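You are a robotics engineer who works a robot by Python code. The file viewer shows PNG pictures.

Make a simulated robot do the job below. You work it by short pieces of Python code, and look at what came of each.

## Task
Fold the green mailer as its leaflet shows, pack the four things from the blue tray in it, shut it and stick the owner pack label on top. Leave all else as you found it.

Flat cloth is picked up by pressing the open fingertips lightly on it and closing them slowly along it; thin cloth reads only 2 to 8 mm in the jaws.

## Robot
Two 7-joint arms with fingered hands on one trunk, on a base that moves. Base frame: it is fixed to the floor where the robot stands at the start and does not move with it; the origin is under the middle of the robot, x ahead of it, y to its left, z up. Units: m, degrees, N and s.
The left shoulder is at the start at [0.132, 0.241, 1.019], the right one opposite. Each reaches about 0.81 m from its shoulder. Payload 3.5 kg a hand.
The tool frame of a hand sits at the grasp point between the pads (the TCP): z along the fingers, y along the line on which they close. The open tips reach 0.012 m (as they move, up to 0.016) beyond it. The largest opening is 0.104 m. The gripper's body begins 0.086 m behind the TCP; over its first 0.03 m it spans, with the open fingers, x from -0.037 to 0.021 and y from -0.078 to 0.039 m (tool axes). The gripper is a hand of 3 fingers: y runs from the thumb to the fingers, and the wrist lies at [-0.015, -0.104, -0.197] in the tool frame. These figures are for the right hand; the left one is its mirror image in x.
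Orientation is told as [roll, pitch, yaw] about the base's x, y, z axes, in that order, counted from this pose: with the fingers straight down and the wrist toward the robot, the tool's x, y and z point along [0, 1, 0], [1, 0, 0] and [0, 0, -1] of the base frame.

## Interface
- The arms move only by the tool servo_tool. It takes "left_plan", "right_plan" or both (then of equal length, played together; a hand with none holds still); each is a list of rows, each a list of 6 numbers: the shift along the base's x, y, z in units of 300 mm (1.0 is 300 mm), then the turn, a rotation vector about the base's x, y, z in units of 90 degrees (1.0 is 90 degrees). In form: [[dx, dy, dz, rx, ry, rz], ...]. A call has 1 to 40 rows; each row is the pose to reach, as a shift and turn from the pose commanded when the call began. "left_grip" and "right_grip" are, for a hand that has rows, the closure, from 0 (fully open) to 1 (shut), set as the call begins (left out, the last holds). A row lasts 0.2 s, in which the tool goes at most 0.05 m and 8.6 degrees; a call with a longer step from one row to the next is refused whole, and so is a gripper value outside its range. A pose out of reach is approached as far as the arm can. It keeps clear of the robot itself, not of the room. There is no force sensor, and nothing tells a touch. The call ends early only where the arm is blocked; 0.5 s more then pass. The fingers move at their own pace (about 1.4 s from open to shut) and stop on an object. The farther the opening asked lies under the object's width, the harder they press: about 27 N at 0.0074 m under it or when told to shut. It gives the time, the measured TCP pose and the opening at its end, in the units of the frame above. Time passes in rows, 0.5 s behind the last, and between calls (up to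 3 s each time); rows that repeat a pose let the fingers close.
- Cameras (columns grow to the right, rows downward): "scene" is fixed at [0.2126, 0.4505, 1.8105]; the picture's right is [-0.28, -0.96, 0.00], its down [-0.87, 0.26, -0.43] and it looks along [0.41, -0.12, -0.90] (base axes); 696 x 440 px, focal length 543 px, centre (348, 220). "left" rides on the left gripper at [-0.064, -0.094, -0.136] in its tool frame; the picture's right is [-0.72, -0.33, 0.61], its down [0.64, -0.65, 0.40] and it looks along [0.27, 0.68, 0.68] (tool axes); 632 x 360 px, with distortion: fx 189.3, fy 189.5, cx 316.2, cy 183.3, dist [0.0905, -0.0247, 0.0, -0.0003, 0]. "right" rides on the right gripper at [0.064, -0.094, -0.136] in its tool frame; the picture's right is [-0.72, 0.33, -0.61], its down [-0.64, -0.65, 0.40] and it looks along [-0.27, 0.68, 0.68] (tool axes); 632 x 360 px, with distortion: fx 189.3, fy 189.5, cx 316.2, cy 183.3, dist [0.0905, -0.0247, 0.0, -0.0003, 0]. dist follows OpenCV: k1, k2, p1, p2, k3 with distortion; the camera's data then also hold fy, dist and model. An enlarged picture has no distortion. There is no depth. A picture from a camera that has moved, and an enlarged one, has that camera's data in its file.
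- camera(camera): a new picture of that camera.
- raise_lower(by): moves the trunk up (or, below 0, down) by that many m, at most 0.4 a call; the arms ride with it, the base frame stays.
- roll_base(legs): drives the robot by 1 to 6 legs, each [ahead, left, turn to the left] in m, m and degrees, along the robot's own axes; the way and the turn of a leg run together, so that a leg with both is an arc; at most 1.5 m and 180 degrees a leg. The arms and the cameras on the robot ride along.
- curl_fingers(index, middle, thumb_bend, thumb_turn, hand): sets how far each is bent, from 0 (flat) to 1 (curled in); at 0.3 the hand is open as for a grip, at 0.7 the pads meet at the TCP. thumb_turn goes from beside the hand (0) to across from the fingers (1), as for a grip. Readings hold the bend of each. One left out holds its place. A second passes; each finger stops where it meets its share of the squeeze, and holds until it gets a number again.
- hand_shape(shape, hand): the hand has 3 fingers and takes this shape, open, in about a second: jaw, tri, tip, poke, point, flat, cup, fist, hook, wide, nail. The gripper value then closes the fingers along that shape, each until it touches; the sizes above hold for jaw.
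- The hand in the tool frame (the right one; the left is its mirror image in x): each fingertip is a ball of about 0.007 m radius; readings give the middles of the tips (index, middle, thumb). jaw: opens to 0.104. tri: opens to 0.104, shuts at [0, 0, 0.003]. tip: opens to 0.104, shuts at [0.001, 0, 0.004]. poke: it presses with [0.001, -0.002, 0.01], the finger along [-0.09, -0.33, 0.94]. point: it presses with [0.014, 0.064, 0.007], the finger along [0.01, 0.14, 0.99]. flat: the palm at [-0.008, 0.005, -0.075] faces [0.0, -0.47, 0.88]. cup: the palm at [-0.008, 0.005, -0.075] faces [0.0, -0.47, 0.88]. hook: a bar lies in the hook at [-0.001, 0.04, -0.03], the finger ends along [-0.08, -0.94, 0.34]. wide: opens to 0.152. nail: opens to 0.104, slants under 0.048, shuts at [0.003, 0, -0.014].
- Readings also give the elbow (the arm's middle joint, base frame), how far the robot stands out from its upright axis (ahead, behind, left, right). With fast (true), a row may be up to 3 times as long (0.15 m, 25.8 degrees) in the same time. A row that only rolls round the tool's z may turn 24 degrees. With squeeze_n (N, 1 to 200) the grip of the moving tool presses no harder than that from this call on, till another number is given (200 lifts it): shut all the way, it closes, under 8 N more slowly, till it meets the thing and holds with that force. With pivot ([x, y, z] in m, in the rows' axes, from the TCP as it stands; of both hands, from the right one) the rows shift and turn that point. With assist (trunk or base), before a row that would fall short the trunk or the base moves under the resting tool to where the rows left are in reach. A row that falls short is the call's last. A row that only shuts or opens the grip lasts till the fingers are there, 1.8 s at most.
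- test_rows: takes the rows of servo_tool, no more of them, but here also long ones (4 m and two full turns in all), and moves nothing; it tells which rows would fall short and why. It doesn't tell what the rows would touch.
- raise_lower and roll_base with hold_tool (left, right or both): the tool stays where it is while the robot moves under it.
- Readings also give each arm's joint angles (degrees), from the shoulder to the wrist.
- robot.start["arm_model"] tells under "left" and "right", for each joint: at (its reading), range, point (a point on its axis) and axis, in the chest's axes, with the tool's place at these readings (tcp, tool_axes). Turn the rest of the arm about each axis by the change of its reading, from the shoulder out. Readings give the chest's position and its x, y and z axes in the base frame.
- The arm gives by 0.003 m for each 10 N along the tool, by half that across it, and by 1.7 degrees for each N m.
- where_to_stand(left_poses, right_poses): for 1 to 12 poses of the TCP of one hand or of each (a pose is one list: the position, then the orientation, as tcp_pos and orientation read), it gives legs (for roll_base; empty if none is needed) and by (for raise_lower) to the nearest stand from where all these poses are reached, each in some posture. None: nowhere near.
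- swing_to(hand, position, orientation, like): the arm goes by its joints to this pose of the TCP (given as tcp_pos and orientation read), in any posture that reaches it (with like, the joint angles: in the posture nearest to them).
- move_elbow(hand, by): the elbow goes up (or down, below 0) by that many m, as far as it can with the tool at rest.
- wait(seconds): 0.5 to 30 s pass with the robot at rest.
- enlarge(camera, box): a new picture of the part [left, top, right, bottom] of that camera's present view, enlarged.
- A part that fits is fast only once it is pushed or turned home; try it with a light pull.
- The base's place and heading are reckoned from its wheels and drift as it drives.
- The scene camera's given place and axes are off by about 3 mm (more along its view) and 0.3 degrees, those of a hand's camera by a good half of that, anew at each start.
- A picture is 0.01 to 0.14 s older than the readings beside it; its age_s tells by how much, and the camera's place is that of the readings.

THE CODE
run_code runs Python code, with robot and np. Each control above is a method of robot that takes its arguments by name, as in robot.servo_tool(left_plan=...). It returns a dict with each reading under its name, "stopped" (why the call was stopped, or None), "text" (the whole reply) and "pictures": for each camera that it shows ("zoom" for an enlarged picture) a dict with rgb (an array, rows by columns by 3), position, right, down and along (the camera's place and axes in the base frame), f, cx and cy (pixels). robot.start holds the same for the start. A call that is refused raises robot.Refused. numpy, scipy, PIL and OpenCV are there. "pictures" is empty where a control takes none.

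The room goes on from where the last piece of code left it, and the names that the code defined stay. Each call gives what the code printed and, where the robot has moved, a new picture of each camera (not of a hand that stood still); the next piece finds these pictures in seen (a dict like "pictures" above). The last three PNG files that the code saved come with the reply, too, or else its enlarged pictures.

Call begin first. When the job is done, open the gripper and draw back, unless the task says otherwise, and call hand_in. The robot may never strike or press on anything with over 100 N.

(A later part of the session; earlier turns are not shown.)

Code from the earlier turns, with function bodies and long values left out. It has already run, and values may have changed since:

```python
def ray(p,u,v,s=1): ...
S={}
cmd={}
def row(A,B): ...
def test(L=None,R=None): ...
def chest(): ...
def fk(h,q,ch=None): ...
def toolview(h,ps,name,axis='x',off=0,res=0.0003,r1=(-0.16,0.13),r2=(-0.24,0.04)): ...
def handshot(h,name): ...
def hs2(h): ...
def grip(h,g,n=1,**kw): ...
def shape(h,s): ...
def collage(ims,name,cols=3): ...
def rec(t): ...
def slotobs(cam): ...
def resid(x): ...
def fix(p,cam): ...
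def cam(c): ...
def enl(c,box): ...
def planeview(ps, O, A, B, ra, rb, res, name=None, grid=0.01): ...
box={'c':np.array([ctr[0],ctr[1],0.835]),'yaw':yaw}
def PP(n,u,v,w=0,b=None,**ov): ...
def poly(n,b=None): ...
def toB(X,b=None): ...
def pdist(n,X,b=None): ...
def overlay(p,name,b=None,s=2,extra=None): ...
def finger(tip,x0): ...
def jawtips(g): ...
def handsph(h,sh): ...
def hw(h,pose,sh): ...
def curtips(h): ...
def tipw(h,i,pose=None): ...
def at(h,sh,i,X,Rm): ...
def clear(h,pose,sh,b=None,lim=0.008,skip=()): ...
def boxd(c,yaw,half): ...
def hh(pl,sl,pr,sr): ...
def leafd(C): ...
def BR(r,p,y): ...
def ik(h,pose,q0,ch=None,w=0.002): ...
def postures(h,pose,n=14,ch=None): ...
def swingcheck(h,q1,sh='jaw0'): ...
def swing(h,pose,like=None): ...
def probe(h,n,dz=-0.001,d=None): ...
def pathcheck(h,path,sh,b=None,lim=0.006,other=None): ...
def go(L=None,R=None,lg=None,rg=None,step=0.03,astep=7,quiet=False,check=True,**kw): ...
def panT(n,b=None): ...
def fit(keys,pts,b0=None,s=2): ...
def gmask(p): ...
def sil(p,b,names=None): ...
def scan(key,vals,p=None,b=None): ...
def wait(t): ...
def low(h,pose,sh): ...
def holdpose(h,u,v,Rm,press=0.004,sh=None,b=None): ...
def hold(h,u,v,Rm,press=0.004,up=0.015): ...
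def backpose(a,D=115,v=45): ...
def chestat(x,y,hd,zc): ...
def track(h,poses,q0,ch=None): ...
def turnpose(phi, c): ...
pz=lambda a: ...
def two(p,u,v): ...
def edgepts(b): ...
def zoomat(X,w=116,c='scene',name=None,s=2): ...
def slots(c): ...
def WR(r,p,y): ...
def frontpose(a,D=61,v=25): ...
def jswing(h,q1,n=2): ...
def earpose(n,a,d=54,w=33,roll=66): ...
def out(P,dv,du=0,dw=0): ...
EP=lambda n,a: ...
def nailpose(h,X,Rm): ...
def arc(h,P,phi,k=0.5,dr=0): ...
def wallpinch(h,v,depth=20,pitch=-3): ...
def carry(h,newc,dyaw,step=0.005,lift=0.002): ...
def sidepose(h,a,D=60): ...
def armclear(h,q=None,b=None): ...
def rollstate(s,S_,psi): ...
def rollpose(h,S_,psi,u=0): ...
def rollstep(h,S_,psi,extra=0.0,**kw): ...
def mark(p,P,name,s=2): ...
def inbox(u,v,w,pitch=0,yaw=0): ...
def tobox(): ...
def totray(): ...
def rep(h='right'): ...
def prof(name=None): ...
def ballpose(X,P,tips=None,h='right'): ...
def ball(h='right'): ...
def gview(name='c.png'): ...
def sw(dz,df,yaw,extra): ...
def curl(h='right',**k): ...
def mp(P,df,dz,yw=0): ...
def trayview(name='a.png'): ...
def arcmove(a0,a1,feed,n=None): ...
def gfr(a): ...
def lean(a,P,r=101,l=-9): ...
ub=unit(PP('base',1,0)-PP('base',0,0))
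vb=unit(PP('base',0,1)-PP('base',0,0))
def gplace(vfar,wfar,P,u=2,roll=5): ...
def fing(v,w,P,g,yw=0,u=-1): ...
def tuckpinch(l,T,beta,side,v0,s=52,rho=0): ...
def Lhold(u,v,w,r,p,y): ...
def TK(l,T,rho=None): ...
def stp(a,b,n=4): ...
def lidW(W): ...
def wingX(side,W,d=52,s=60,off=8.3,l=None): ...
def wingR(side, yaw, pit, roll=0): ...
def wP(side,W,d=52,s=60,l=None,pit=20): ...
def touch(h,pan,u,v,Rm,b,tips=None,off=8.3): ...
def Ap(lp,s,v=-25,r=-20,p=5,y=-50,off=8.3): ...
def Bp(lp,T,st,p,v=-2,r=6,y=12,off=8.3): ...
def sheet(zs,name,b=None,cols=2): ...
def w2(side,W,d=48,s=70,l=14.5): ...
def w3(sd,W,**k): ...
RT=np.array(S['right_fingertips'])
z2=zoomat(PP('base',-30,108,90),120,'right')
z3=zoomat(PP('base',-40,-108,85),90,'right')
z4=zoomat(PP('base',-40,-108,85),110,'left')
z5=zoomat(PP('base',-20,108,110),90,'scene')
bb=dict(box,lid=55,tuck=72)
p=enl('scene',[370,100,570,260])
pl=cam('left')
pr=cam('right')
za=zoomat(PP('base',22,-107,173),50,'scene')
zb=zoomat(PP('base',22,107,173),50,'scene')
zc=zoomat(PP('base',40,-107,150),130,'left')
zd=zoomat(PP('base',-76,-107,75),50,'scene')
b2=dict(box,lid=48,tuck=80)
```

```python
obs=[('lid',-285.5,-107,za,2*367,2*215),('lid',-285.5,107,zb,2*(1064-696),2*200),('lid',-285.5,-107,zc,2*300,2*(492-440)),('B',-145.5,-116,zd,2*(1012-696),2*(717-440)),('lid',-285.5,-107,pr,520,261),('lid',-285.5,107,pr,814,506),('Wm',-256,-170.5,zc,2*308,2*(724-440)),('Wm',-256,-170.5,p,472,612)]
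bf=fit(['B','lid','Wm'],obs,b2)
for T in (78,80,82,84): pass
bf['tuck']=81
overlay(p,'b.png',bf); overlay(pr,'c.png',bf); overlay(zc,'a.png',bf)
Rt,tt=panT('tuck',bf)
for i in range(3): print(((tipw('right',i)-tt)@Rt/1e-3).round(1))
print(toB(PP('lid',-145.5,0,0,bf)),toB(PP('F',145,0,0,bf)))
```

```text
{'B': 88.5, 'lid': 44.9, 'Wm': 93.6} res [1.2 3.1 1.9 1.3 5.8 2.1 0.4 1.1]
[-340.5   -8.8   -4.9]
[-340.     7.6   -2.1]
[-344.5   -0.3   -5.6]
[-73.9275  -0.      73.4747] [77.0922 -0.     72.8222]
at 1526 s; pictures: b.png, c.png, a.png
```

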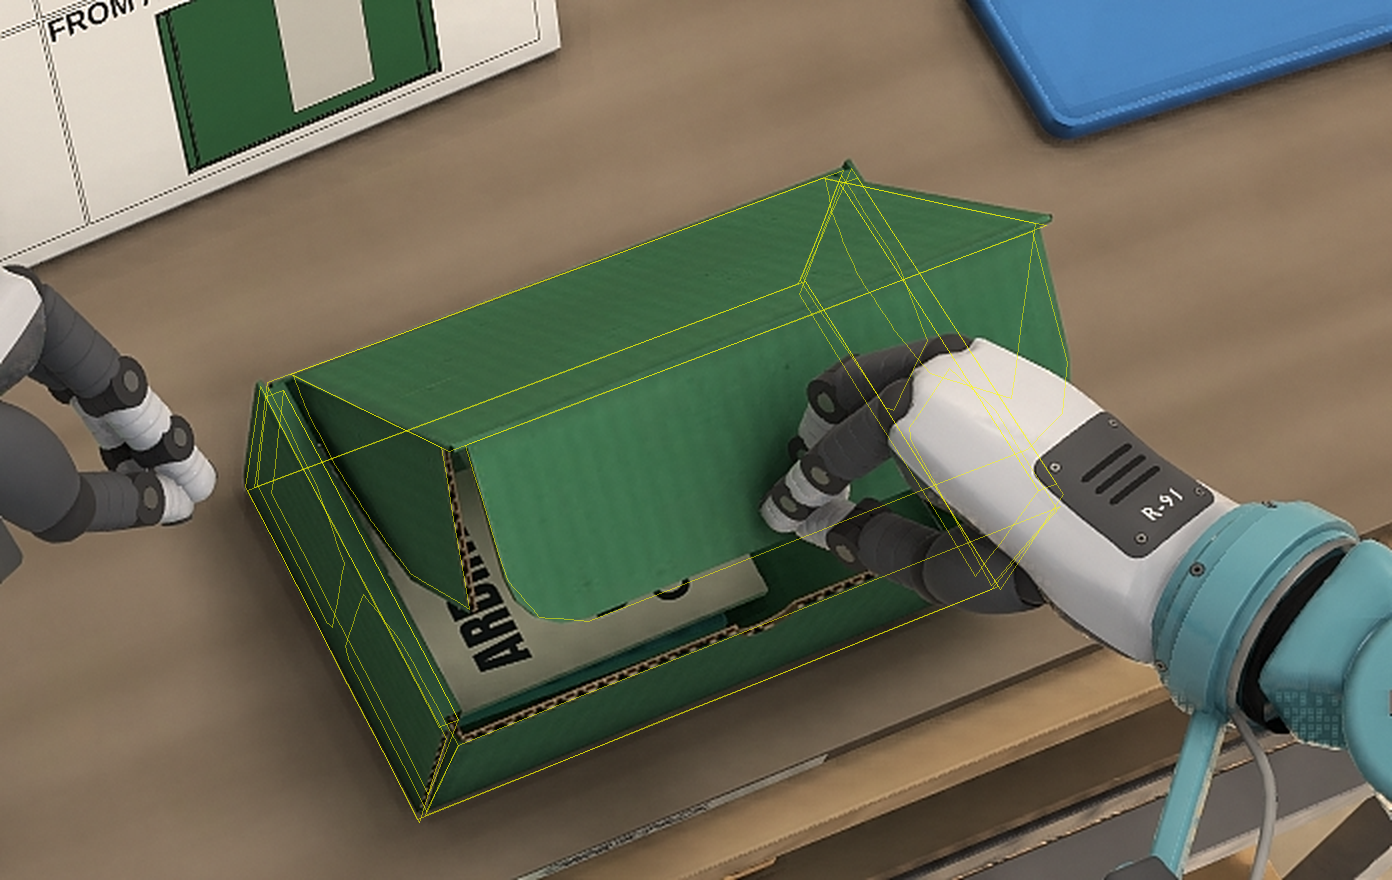

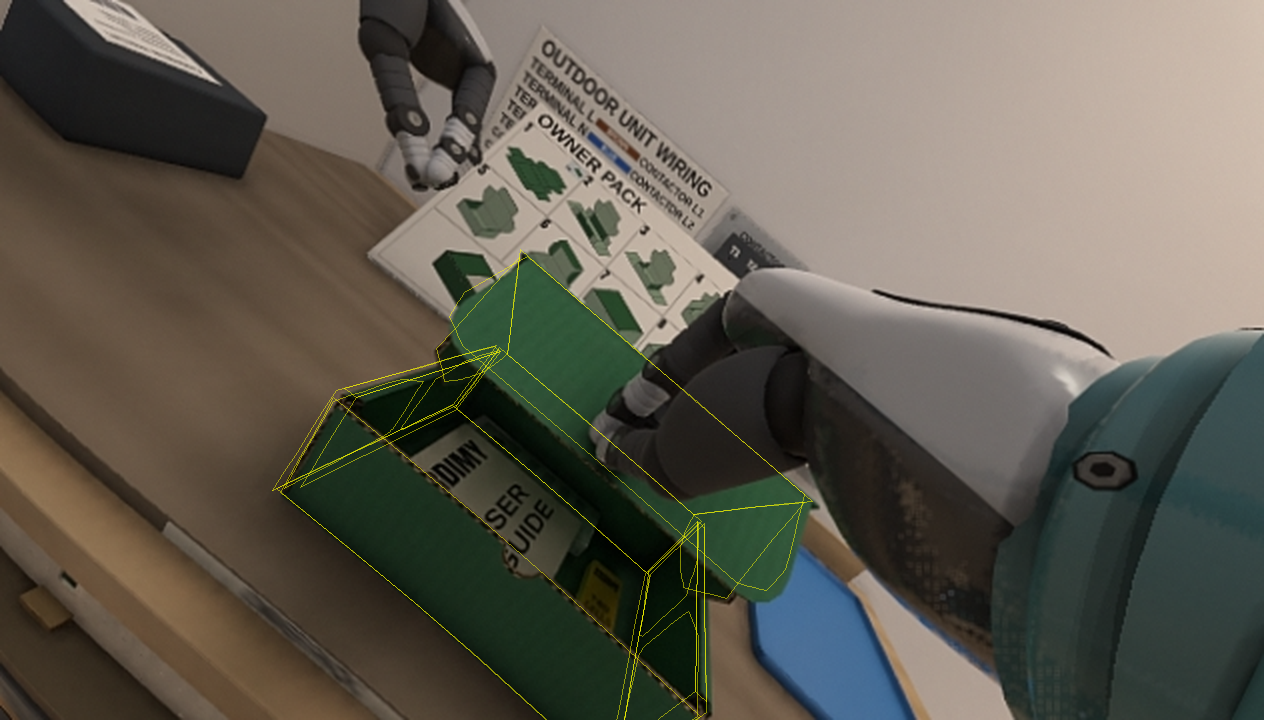

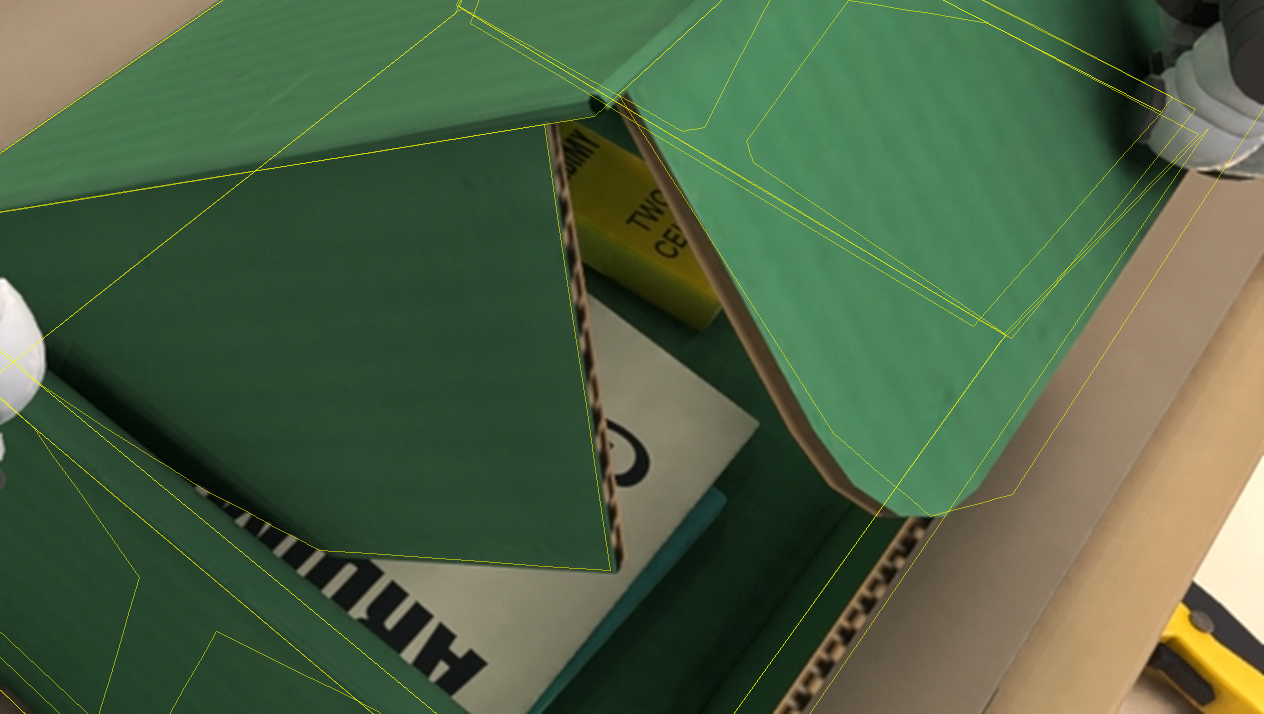

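```python
box.update(B=88.5,lid=44.9,tuck=87)
LTP=np.array(S['left_fingertips'])
def lb(lp,T): return dict(box,lid=lp+90-box['B'],tuck=T)
def Bp(lp,T,st,p,v=-2,r=6,y=12,off=8.3):
    b=lb(lp,T); Rm=WR(r,p,y); Tt=RT@Rm.T; n=panT('tuck',b)[0][:,2]
    P=PP('tuck',-285.5-st,0,-off,b)-Tt[1]; P=P-n*((Tt@n).max()-Tt[1]@n)
    P=P+vb*(v-toB(P)[1])*1e-3+ub*0.002
    return (P,Rm),b
def Ap(lp,s,v=-25,r=-20,p=8,y=-50,off=8.3):
    b=lb(lp,80); Rm=WR(r,p,y); Tt=LTP@Rm.T; n=panT('lid',b)[0][:,2]
    P=PP('lid',-145.5-s,0,-off,b)-Tt[0]; P=P-n*((Tt@n).max()-Tt[0]@n)
    return (P+vb*(v-toB(P)[1])*1e-3+ub*0.002,Rm)
A0=Ap(43.4,46,off=18)
LP=[(PP('base',-60,-120,190),WR(-32,5,-40)),(A0[0]+np.array([0,0,0.03]),A0[1]),A0]
pathcheck('left',LP,'jaw1',lim=0.012,other='jaw1')
go(L=LP)
go(L=Ap(43.4,46,off=7),step=0.005,quiet=True)
go(L=[Ap(50,44,off=5.5),Ap(56,42,off=5)],R=[Bp(50,83,50,-35)[0],Bp(56,80,47,-40)[0]],step=0.005)
b2=lb(56,80)
p=enl('scene',[370,100,570,260]); overlay(p,'b.png',b2)
pl=cam('left'); pr=cam('right'); overlay(pl,'c.png',b2); overlay(pr,'a.png',b2)
```

```text
left clear: {('lid', 'idxT'): 8, ('lid', 'thT'): 7, ('lid', 'th'): 12} (96, 'cam', 'idx')
left tcp [0.6998 0.1187 0.9556] rpy [-20.3, 8.2, -43.9] err [ 2.2 -0.5  0.1] 0.4 w 0.0 q [70.1, 19.9, -53.3, 57.9, 81.8, -76.6, -15.3] elb [0.4355, 0.3138, 1.1253]
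left tcp [0.6874 0.1175 0.9393] rpy [-20.3, 8.0, -43.9] err [ 3.2 -0.2  2. ] 0.3 w 0.0 q [68.0, 22.4, -55.8, 62.2, 82.9, -73.8, -13.7] elb [0.4263, 0.3215, 1.118]
right tcp [0.5538 0.0796 0.9608] rpy [6.0, -39.9, 18.0] err [ 0.5 -0.8  0.7] 0.2 w 0.0001 q [80.3, 4.0, -119.1, 116.3, -11.7, -98.6, 116.0] elb [0.509, -0.242, 1.1443]
at 1530 s; pictures: scene, right, left, b.png, c.png, a.png
```

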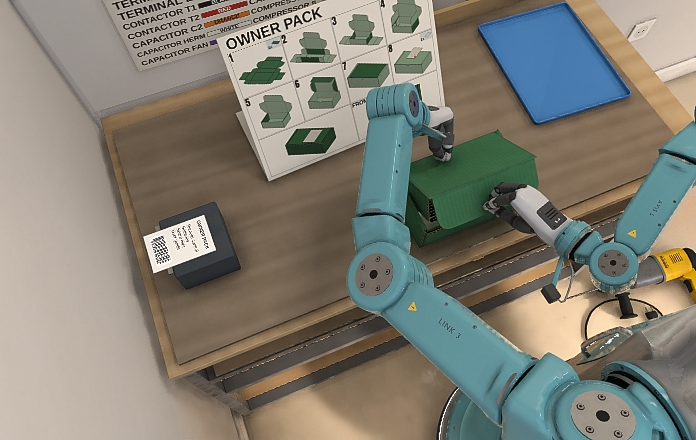

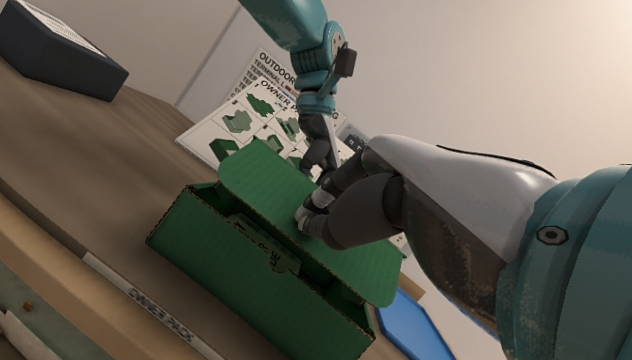

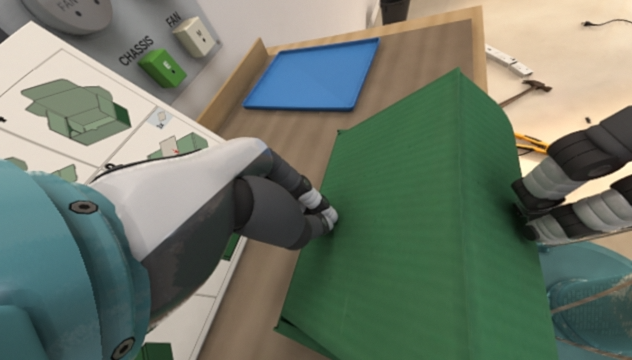

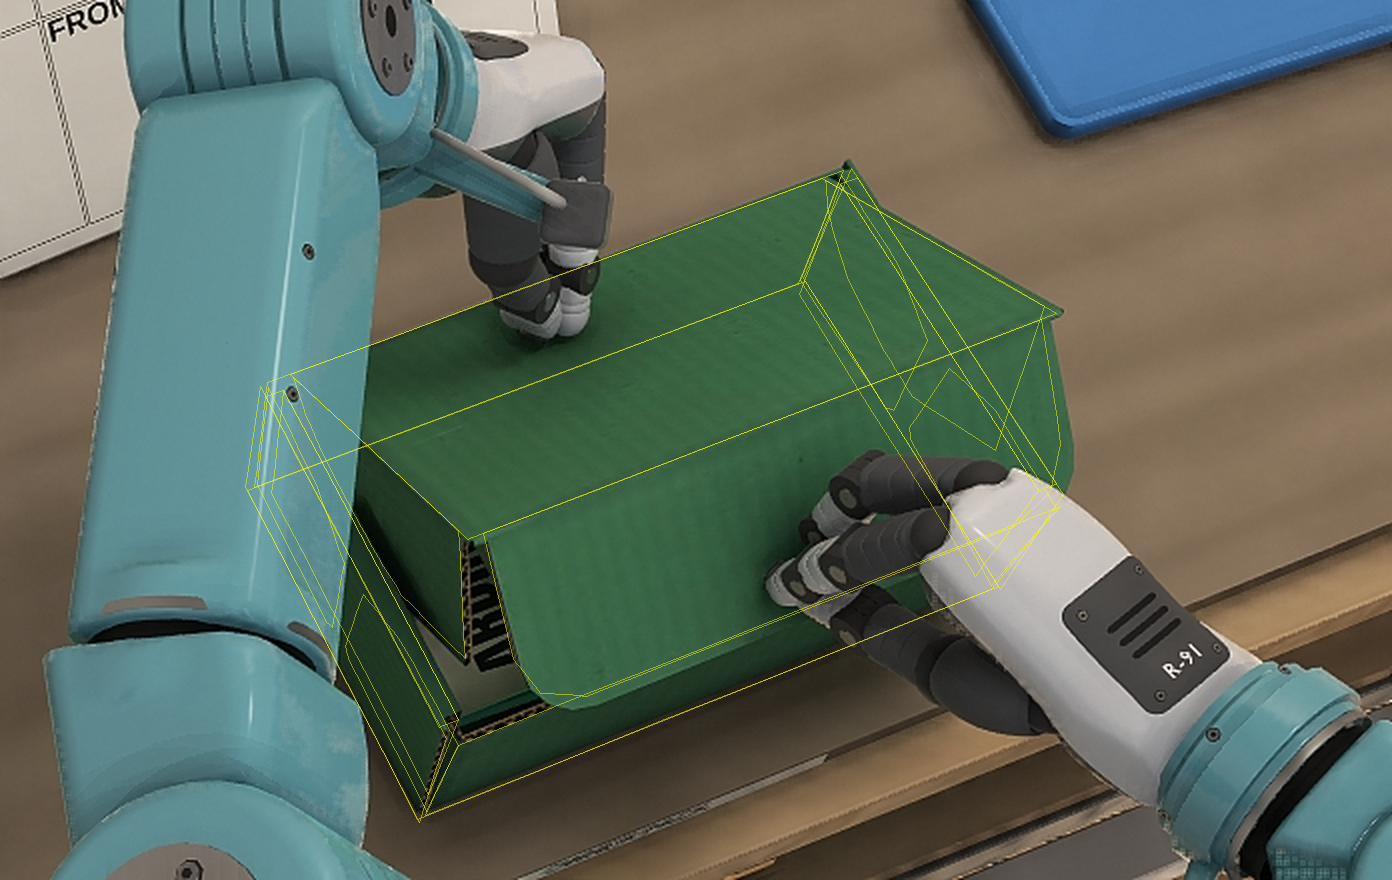

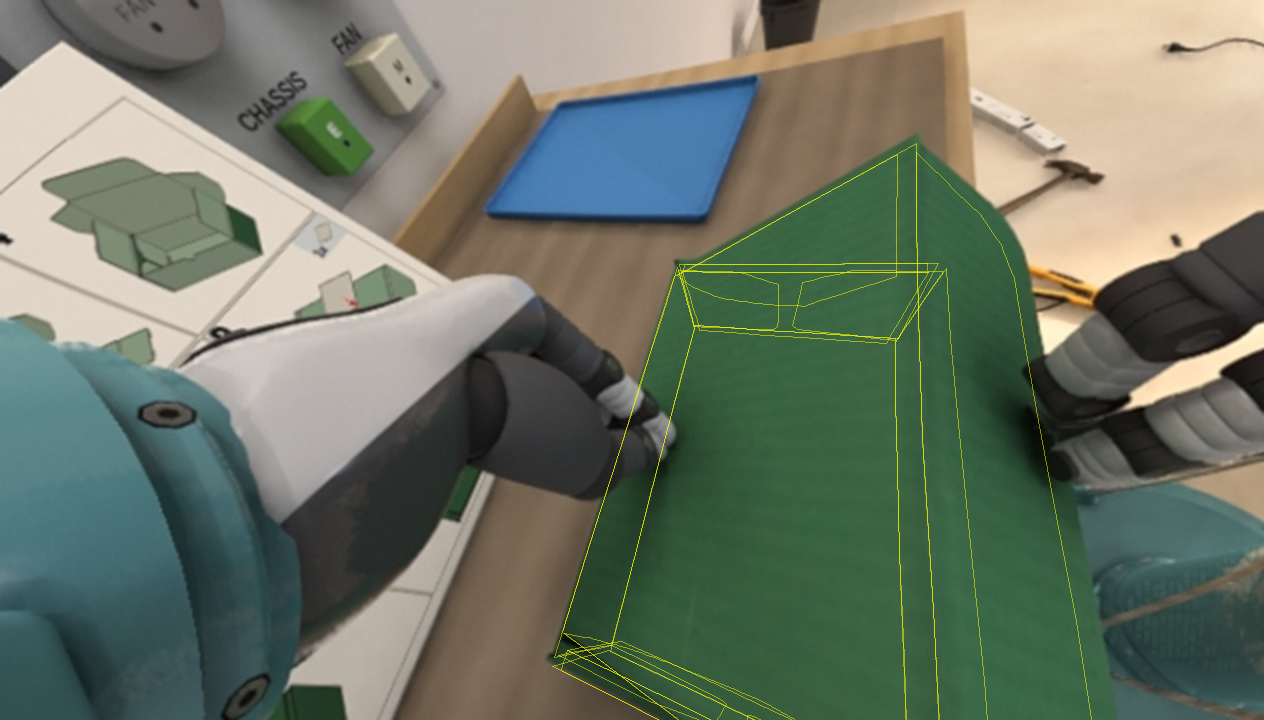

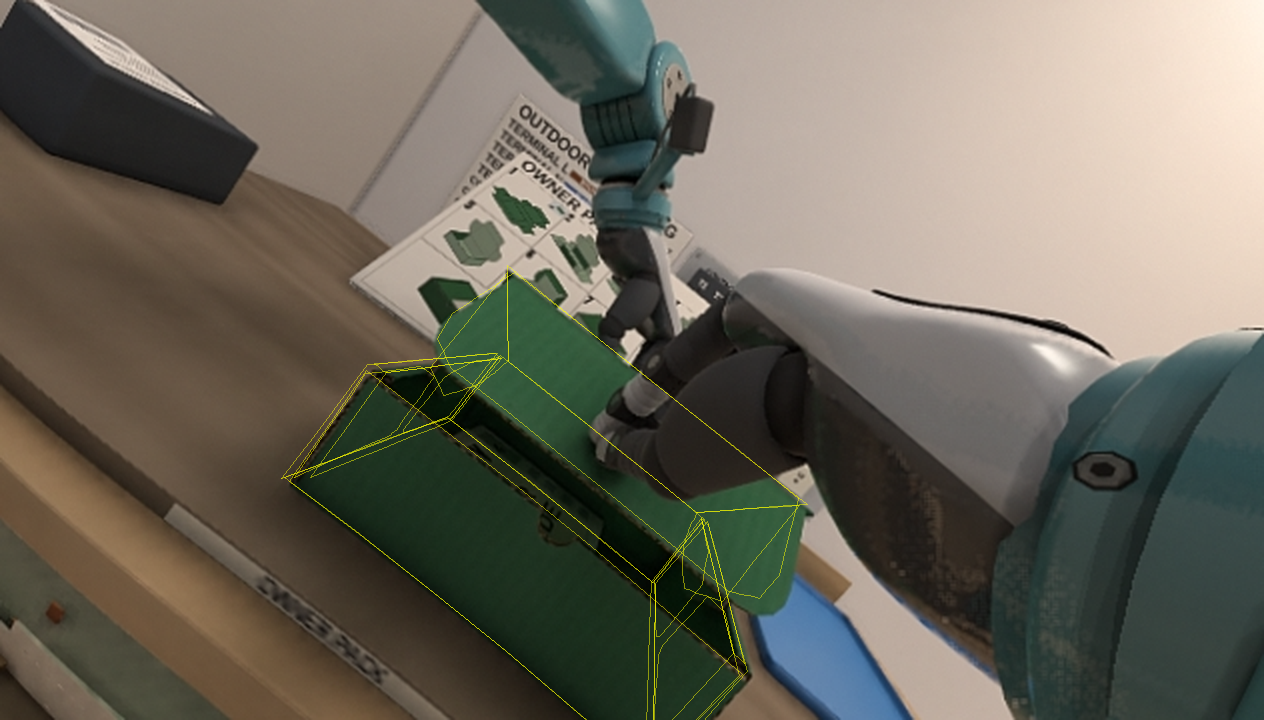

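```python
print(test(R=[Bp(*q)[0] for q in [(56,90,46,-43),(56,101,45,-45),(62,101,45,-46),(68,100,43,-46)]]))
go(R=[Bp(*q)[0] for q in [(56,90,46,-43),(57,101,44,-45)]],L=[Ap(56,42,off=5),Ap(57,42,off=5.5)],step=0.005)
b2=lb(57,101)
p=enl('scene',[400,140,560,260]); overlay(p,'b.png',b2)
pl=cam('left'); pr=cam('right'); overlay(pr,'a.png',b2)
z1=zoomat(PP('base',70,-95,85),45,'scene'); z2=zoomat(PP('base',70,-95,85),90,'right'); z3=zoomat(PP('base',70,95,85),130,'right'); z4=zoomat(PP('base',70,95,85),45,'scene')
sheet([z1,z2,z3,z4],'c.png',b2)
```

```text
every row is in reach
right fingertips at the last pose, as now bent (base frame): [[0.566, 0.088, 0.921], [0.569, 0.072, 0.919], [0.563, 0.08, 0.918]]
left tcp [0.6865 0.1176 0.9386] rpy [-20.2, 8.0, -43.9] err [ 2.6 -0.1  1.4] 0.2 w 0.0 q [67.9, 22.3, -55.8, 62.1, 82.9, -73.7, -13.8] elb [0.4241, 0.3221, 1.1189]
right tcp [0.5674 0.0814 0.9488] rpy [5.7, -45.1, 18.4] err [ 1.2 -0.4  0.9] 0.2 w 0.0001 q [72.8, 6.6, -117.4, 111.4, -23.8, -95.7, 111.9] elb [0.4926, -0.2549, 1.1068]
at 1532 s; pictures: scene, right, b.png, a.png, c.png
```

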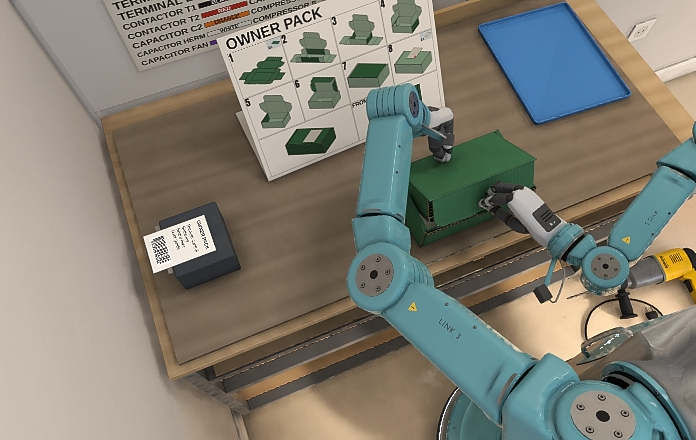

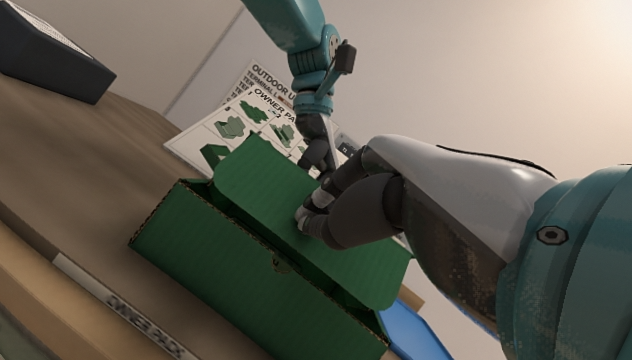

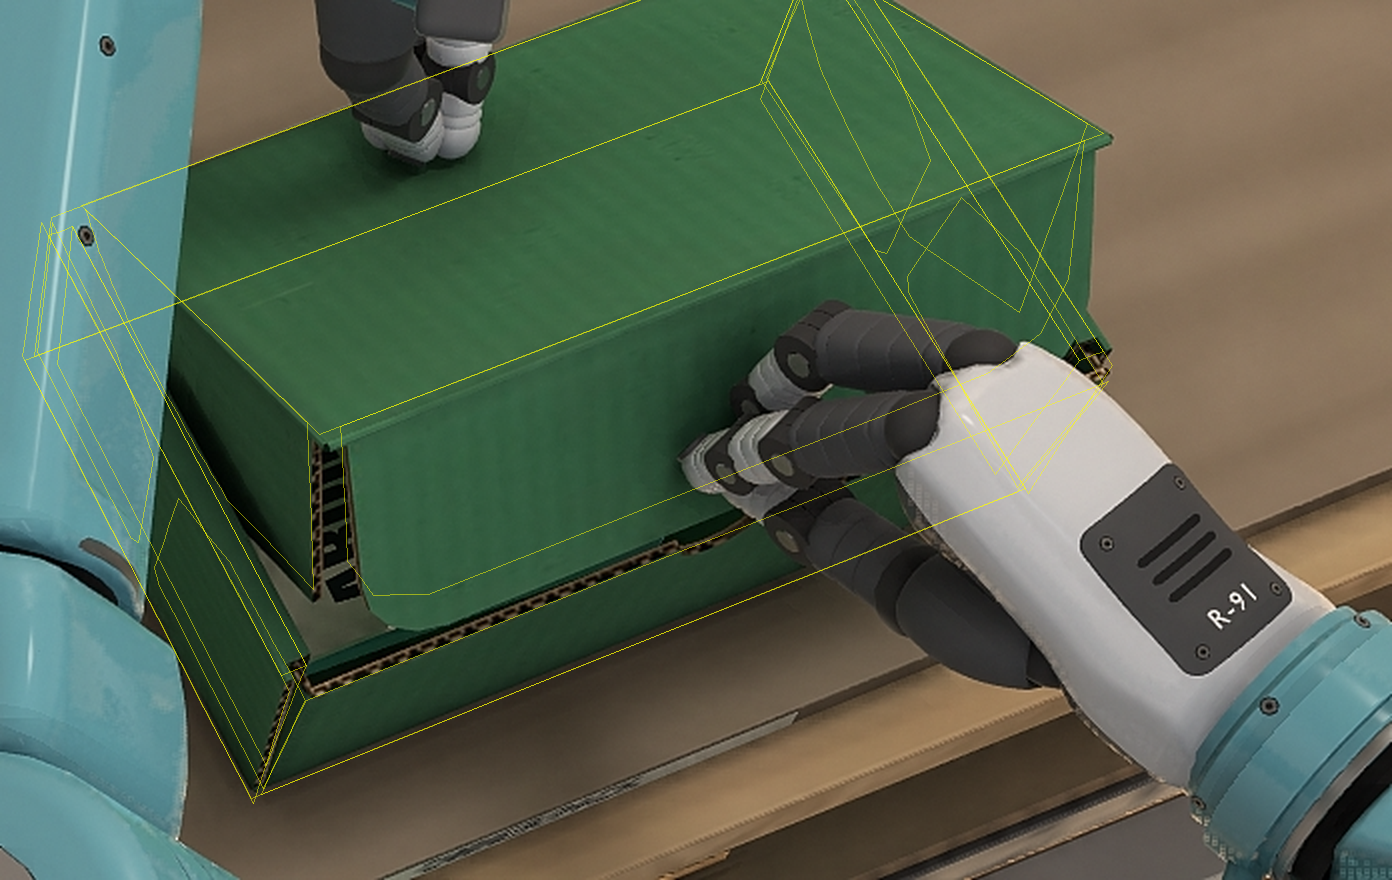

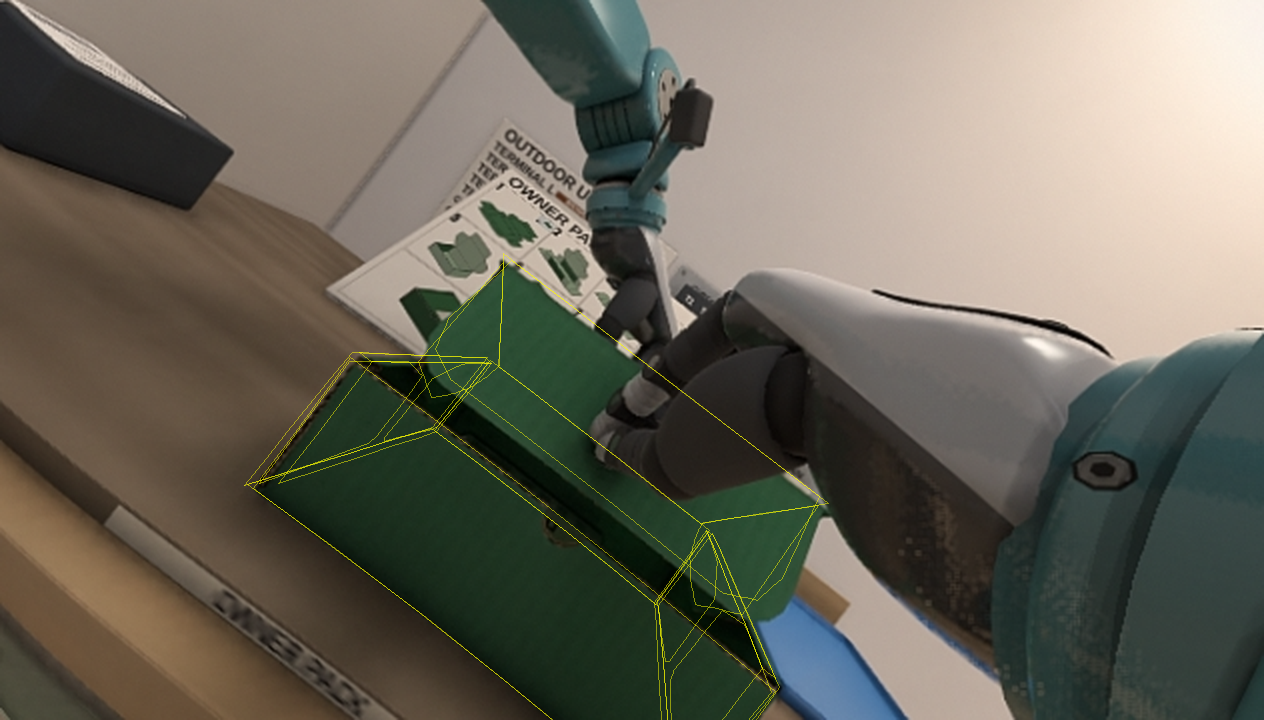

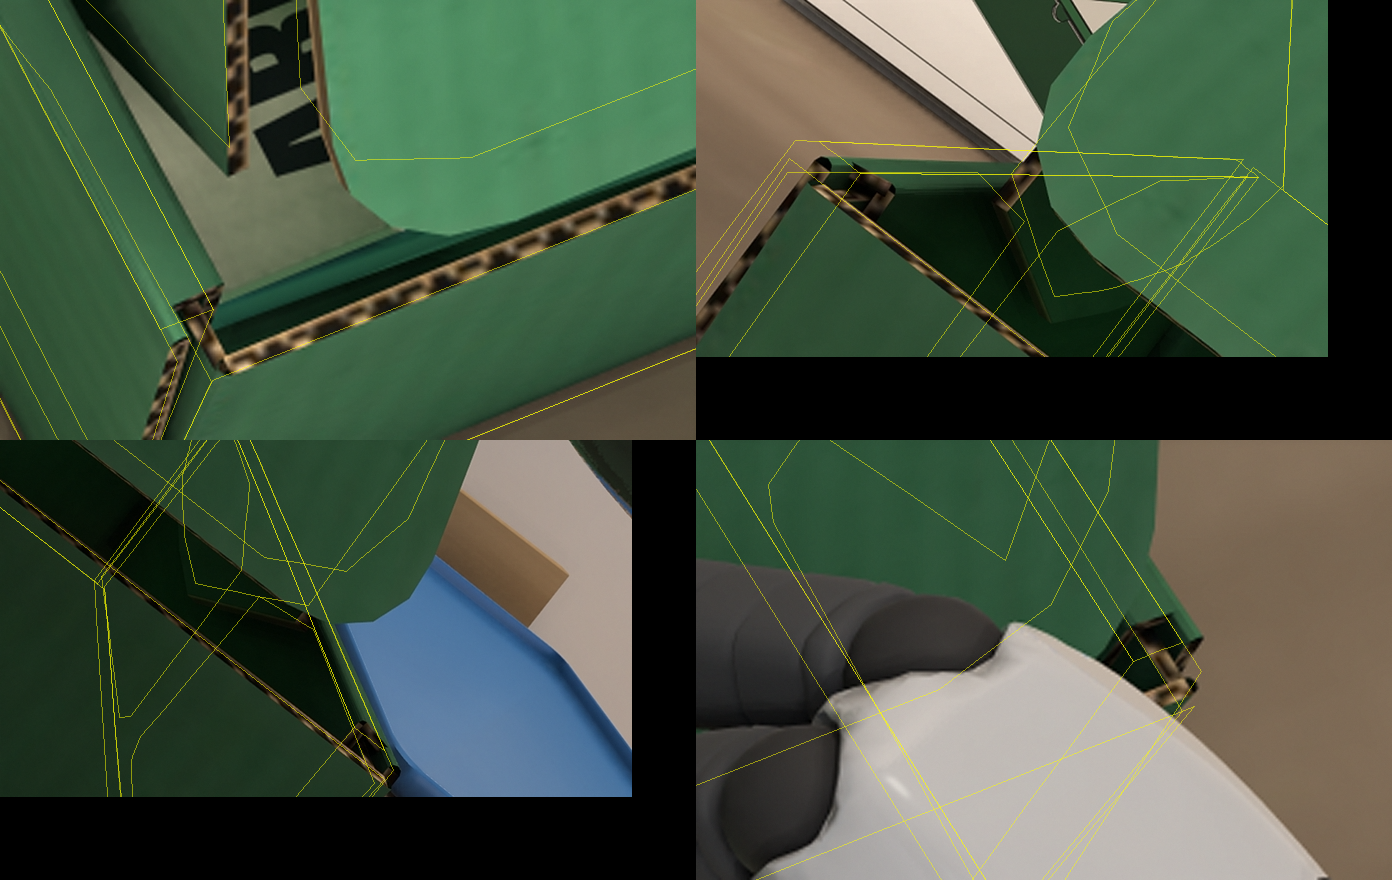

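```python
def uw(*obs):
    A=[];b=[]
    for pic,x,y in obs:
        o,d=ray(pic,x,y,1); o=toB(o); d=d@panT('base')[0]; n=np.array([-d[2],d[0]]); n/=np.linalg.norm(n); A.append(n); b.append(n@o[[0,2]])
    return np.linalg.lstsq(np.array(A),np.array(b),rcond=None)[0].round(1)
print('tuck tip',uw((z1,560,207),(z2,1160-696,310)),uw((z1,560,207),(z3,200,543-440)))
print('wall top outer',uw((z1,560,235),(z2,990-696,318)),uw((z1,560,235),(z3,200,643-440)))
print('crease',uw((p,335/2,443/2),(pr,505/2,272/2)))
print('model tip',toB(PP('tuck',-352,0,0,b2)),'crease',toB(PP('tuck',-285.5,0,0,b2)))
print([toB(tipw('right',i)).round(1) for i in range(3)],[toB(tipw('left',i)).round(1) for i in range(3)])
```

```text
tuck tip [77.7 86.8] [77.4 86.1]
wall top outer [75.8 71.8] [75.5 71.2]
crease [ 44.1 142.6]
model tip [68.4012 -0.     88.0666] crease [ 43.4899  -0.     149.7243]
[array([ 73.1,  -8.9, 114.4]), array([ 71.6,   7.9, 112.4]), array([ 76.9,  -1.7, 111. ])] [array([-42.2, -18.7, 102.4]), array([-52.3, -29.5,  97.8]), array([-45.1, -25.9, 103.2])]
at 1532 s; pictures: none, as the robot has not moved
```

```python
B0=cmd['right']; ez=np.array([0,0,1.])
def Br(du,dw): return (B0[0]+ub*du*1e-3+ez*dw*1e-3,B0[1])
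go(R=[Br(-6.5,-5.2),Br(-5,-11),Br(-3.8,-18.8)],L=[Ap(57,42,off=5.5),Ap(60,42,off=5.5),Ap(63,42,off=5.5)],step=0.004)
b2=lb(65,99)
p=enl('scene',[400,140,560,260]); overlay(p,'b.png',b2)
z1=zoomat(PP('base',70,-95,78),45,'scene'); z2=zoomat(PP('base',70,-95,78),90,'right'); z3=zoomat(PP('base',70,95,78),130,'right'); z4=cam('right')
sheet([z1,z2,z3,z4],'c.png')
```

```text
left tcp [0.6846 0.1175 0.9355] rpy [-20.1, 7.9, -43.9] err [3.3 0.1 1.8] 0.2 w 0.0 q [67.2, 22.9, -55.9, 63.4, 82.6, -73.3, -13.3] elb [0.4224, 0.3268, 1.1157]
right tcp [0.5711 0.0797 0.9302] rpy [5.5, -45.1, 18.4] err [ 1.1 -2.5  1.1] 0.4 w 0.0001 q [65.6, 8.9, -113.2, 108.0, -30.0, -91.1, 108.0] elb [0.4737, -0.2673, 1.0812]
at 1534 s; pictures: scene, right, left, b.png, c.png
```

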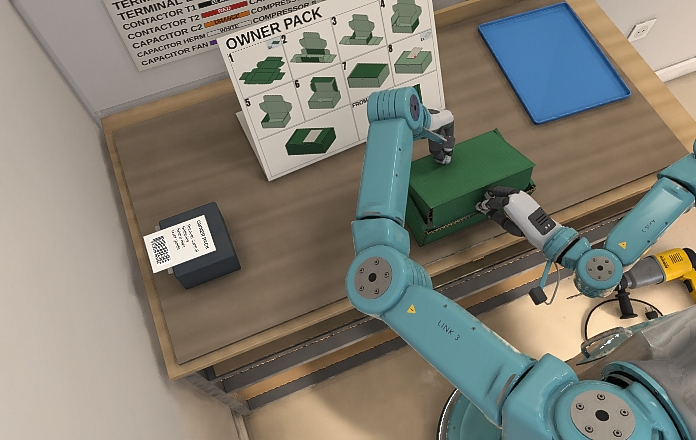

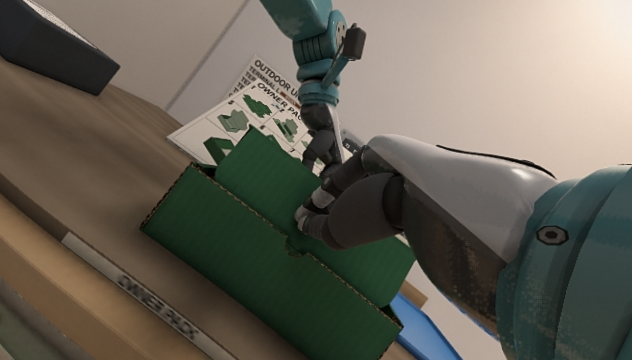

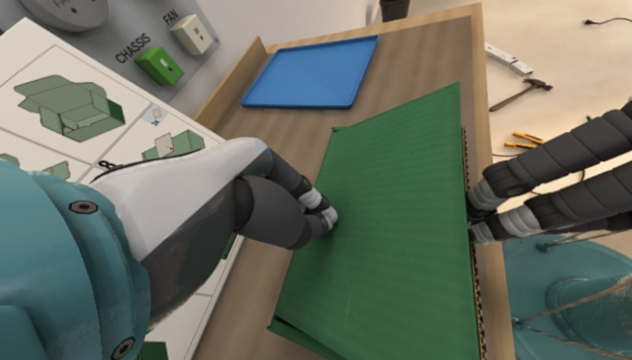

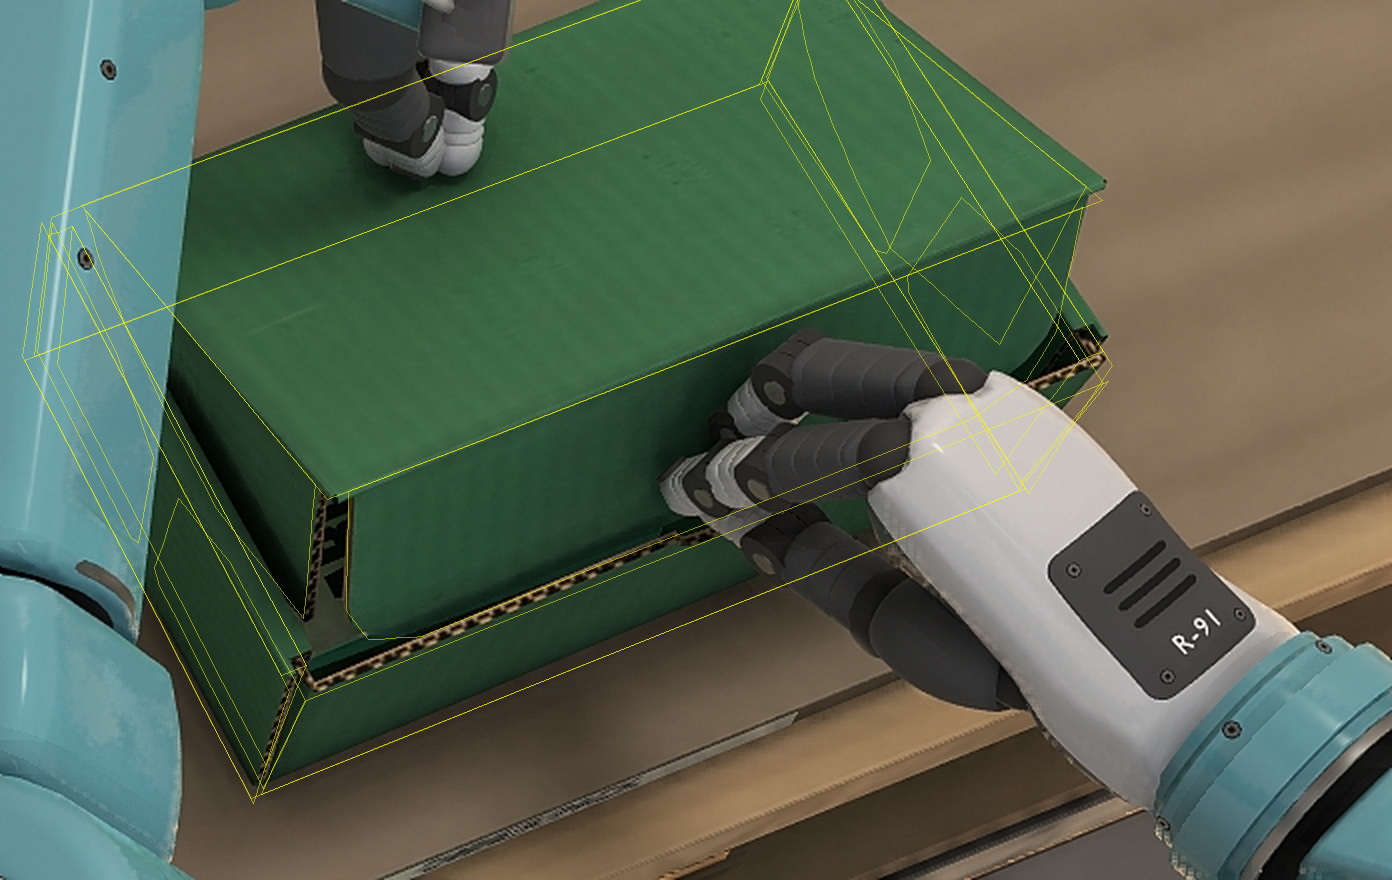

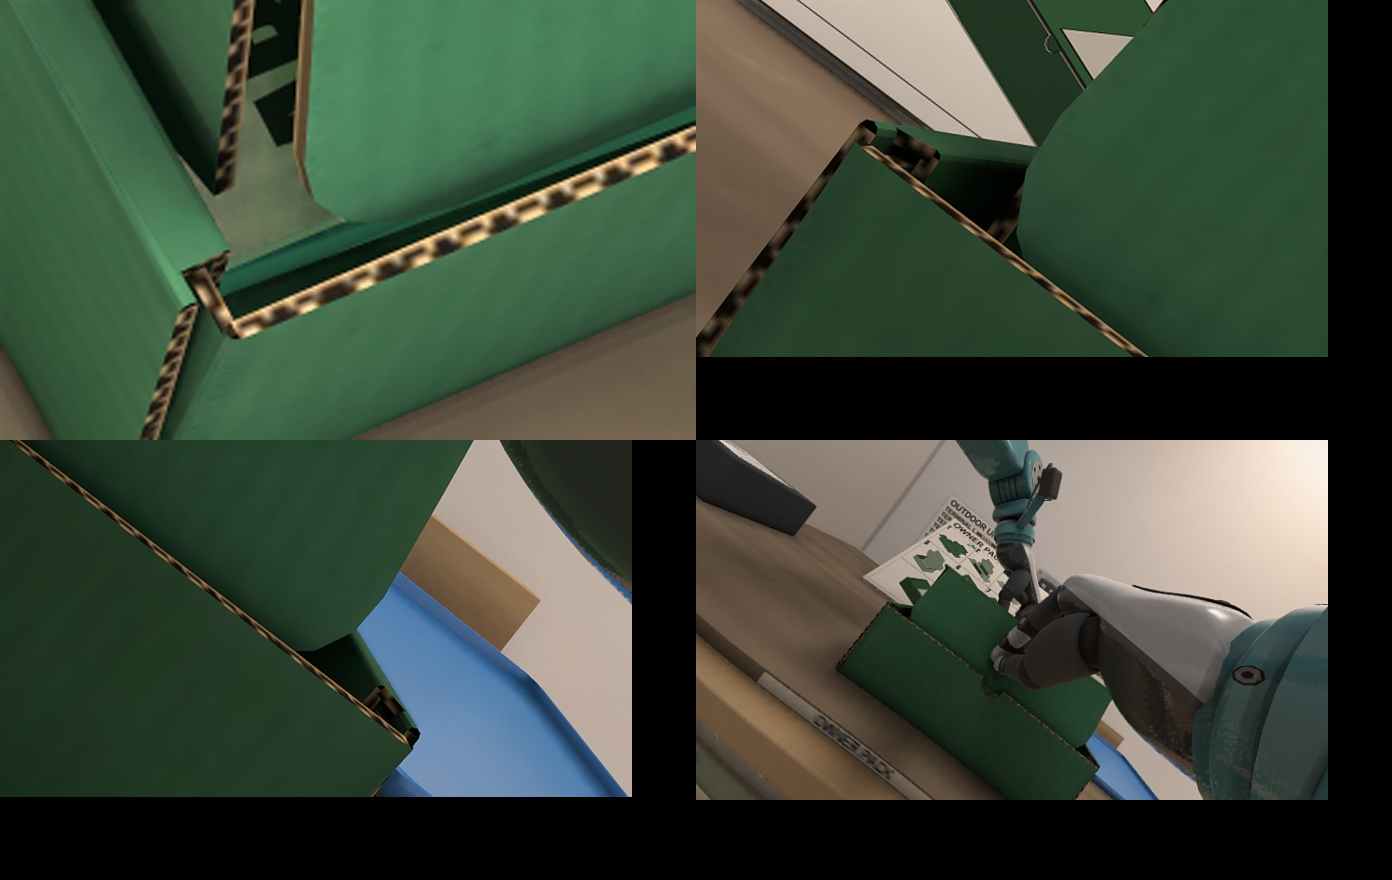

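```python
go(R=[Br(-3,-24),Br(6,-24),Br(30,-14),Br(45,0)],L=[Ap(68,42,off=5),Ap(73,43,off=4.5),Ap(81,50,off=4.5),Ap(87,60,off=5)],step=0.005)
b2=lb(88,88)
p=enl('scene',[370,100,570,260]); overlay(p,'b.png',b2)
overlay(cam('right'),'a.png',b2); overlay(cam('left'),'c.png',b2)
```

```text
Traceback (most recent call last):
  File "code201", line 1, in <module>
    go(R=[Br(-3,-24),Br(6,-24),Br(30,-14),Br(45,0)],L=[Ap(68,42,off=5),Ap(73,43,off=4.5),Ap(81,50,off=4.5),Ap(87,60,off=5)],step=0.005)
    ~~^^^^^^^^^^^^^^^^^^^^^^^^^^^^^^^^^^^^^^^^^^^^^^^^^^^^^^^^^^^^^^^^^^^^^^^^^^^^^^^^^^^^^^^^^^^^^^^^^^^^^^^^^^^^^^^^^^^^^^^^^^^^^^^^^
  File "code22", line 11, in go
    if 'fall short' in t: raise RuntimeError('n=%d '%n+t)
                          ^^^^^^^^^^^^^^^^^^^^^^^^^^^^^^^
RuntimeError: n=15 right hand would fall short: row 13, 14, 15 (row 13: the arm would meet the robot's body; short by 0.003 m and 0.0 degrees; the last pose is in reach with the trunk moved by 0.05 m; with assist the robot looks for a place from which the rows are in reach)
left fingertips at the last pose, as now bent (base frame): [[0.655, 0.108, 0.92], [0.665, 0.121, 0.915], [0.658, 0.117, 0.921]]
right fingertips at the last pose, as now bent (base frame): [[0.526, 0.084, 0.948], [0.528, 0.067, 0.945], [0.523, 0.076, 0.945]]
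at 1534 s; pictures: scene
```

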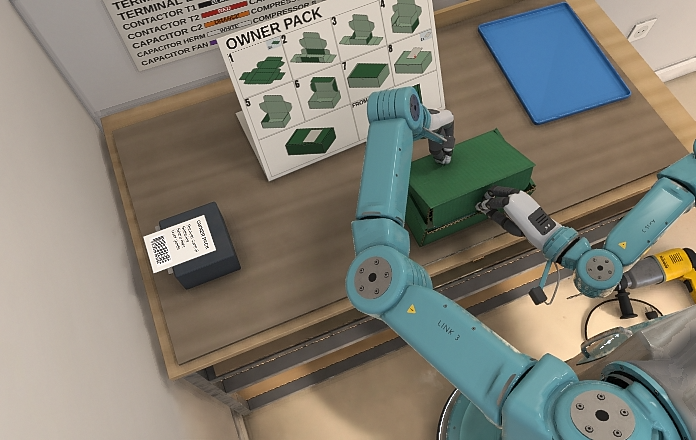

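```python
Rl=(Br(22,-10)[0]+vb*0.02,WR(12,-35,15))
go(R=[Br(-3,-24),Br(6,-24),Br(20,-16),Rl],L=[Ap(68,42,off=5),Ap(73,43,off=4.5),Ap(81,50,off=4.5),Ap(87,60,off=5)],step=0.005)
b2=lb(88,88)
p=enl('scene',[370,100,570,260]); overlay(p,'b.png',b2)
overlay(cam('right'),'a.png',b2); overlay(cam('left'),'c.png',b2)
```

```text
left tcp [0.6605 0.115  0.9242] rpy [-20.1, 8.0, -43.8] err [3.6 0.2 2.4] 0.1 w 0.0 q [63.5, 26.5, -56.0, 72.3, 81.1, -72.0, -9.0] elb [0.4053, 0.3415, 1.1025]
right tcp [0.5487 0.0593 0.9377] rpy [11.9, -35.1, 21.3] err [ 2.2 -0.2 -0.2] 0.1 w 0.0001 q [66.2, 19.8, -107.5, 120.8, -22.1, -80.7, 104.8] elb [0.4745, -0.3252, 1.0852]
at 1537 s; pictures: scene, right, left, b.png, a.png, c.png
```

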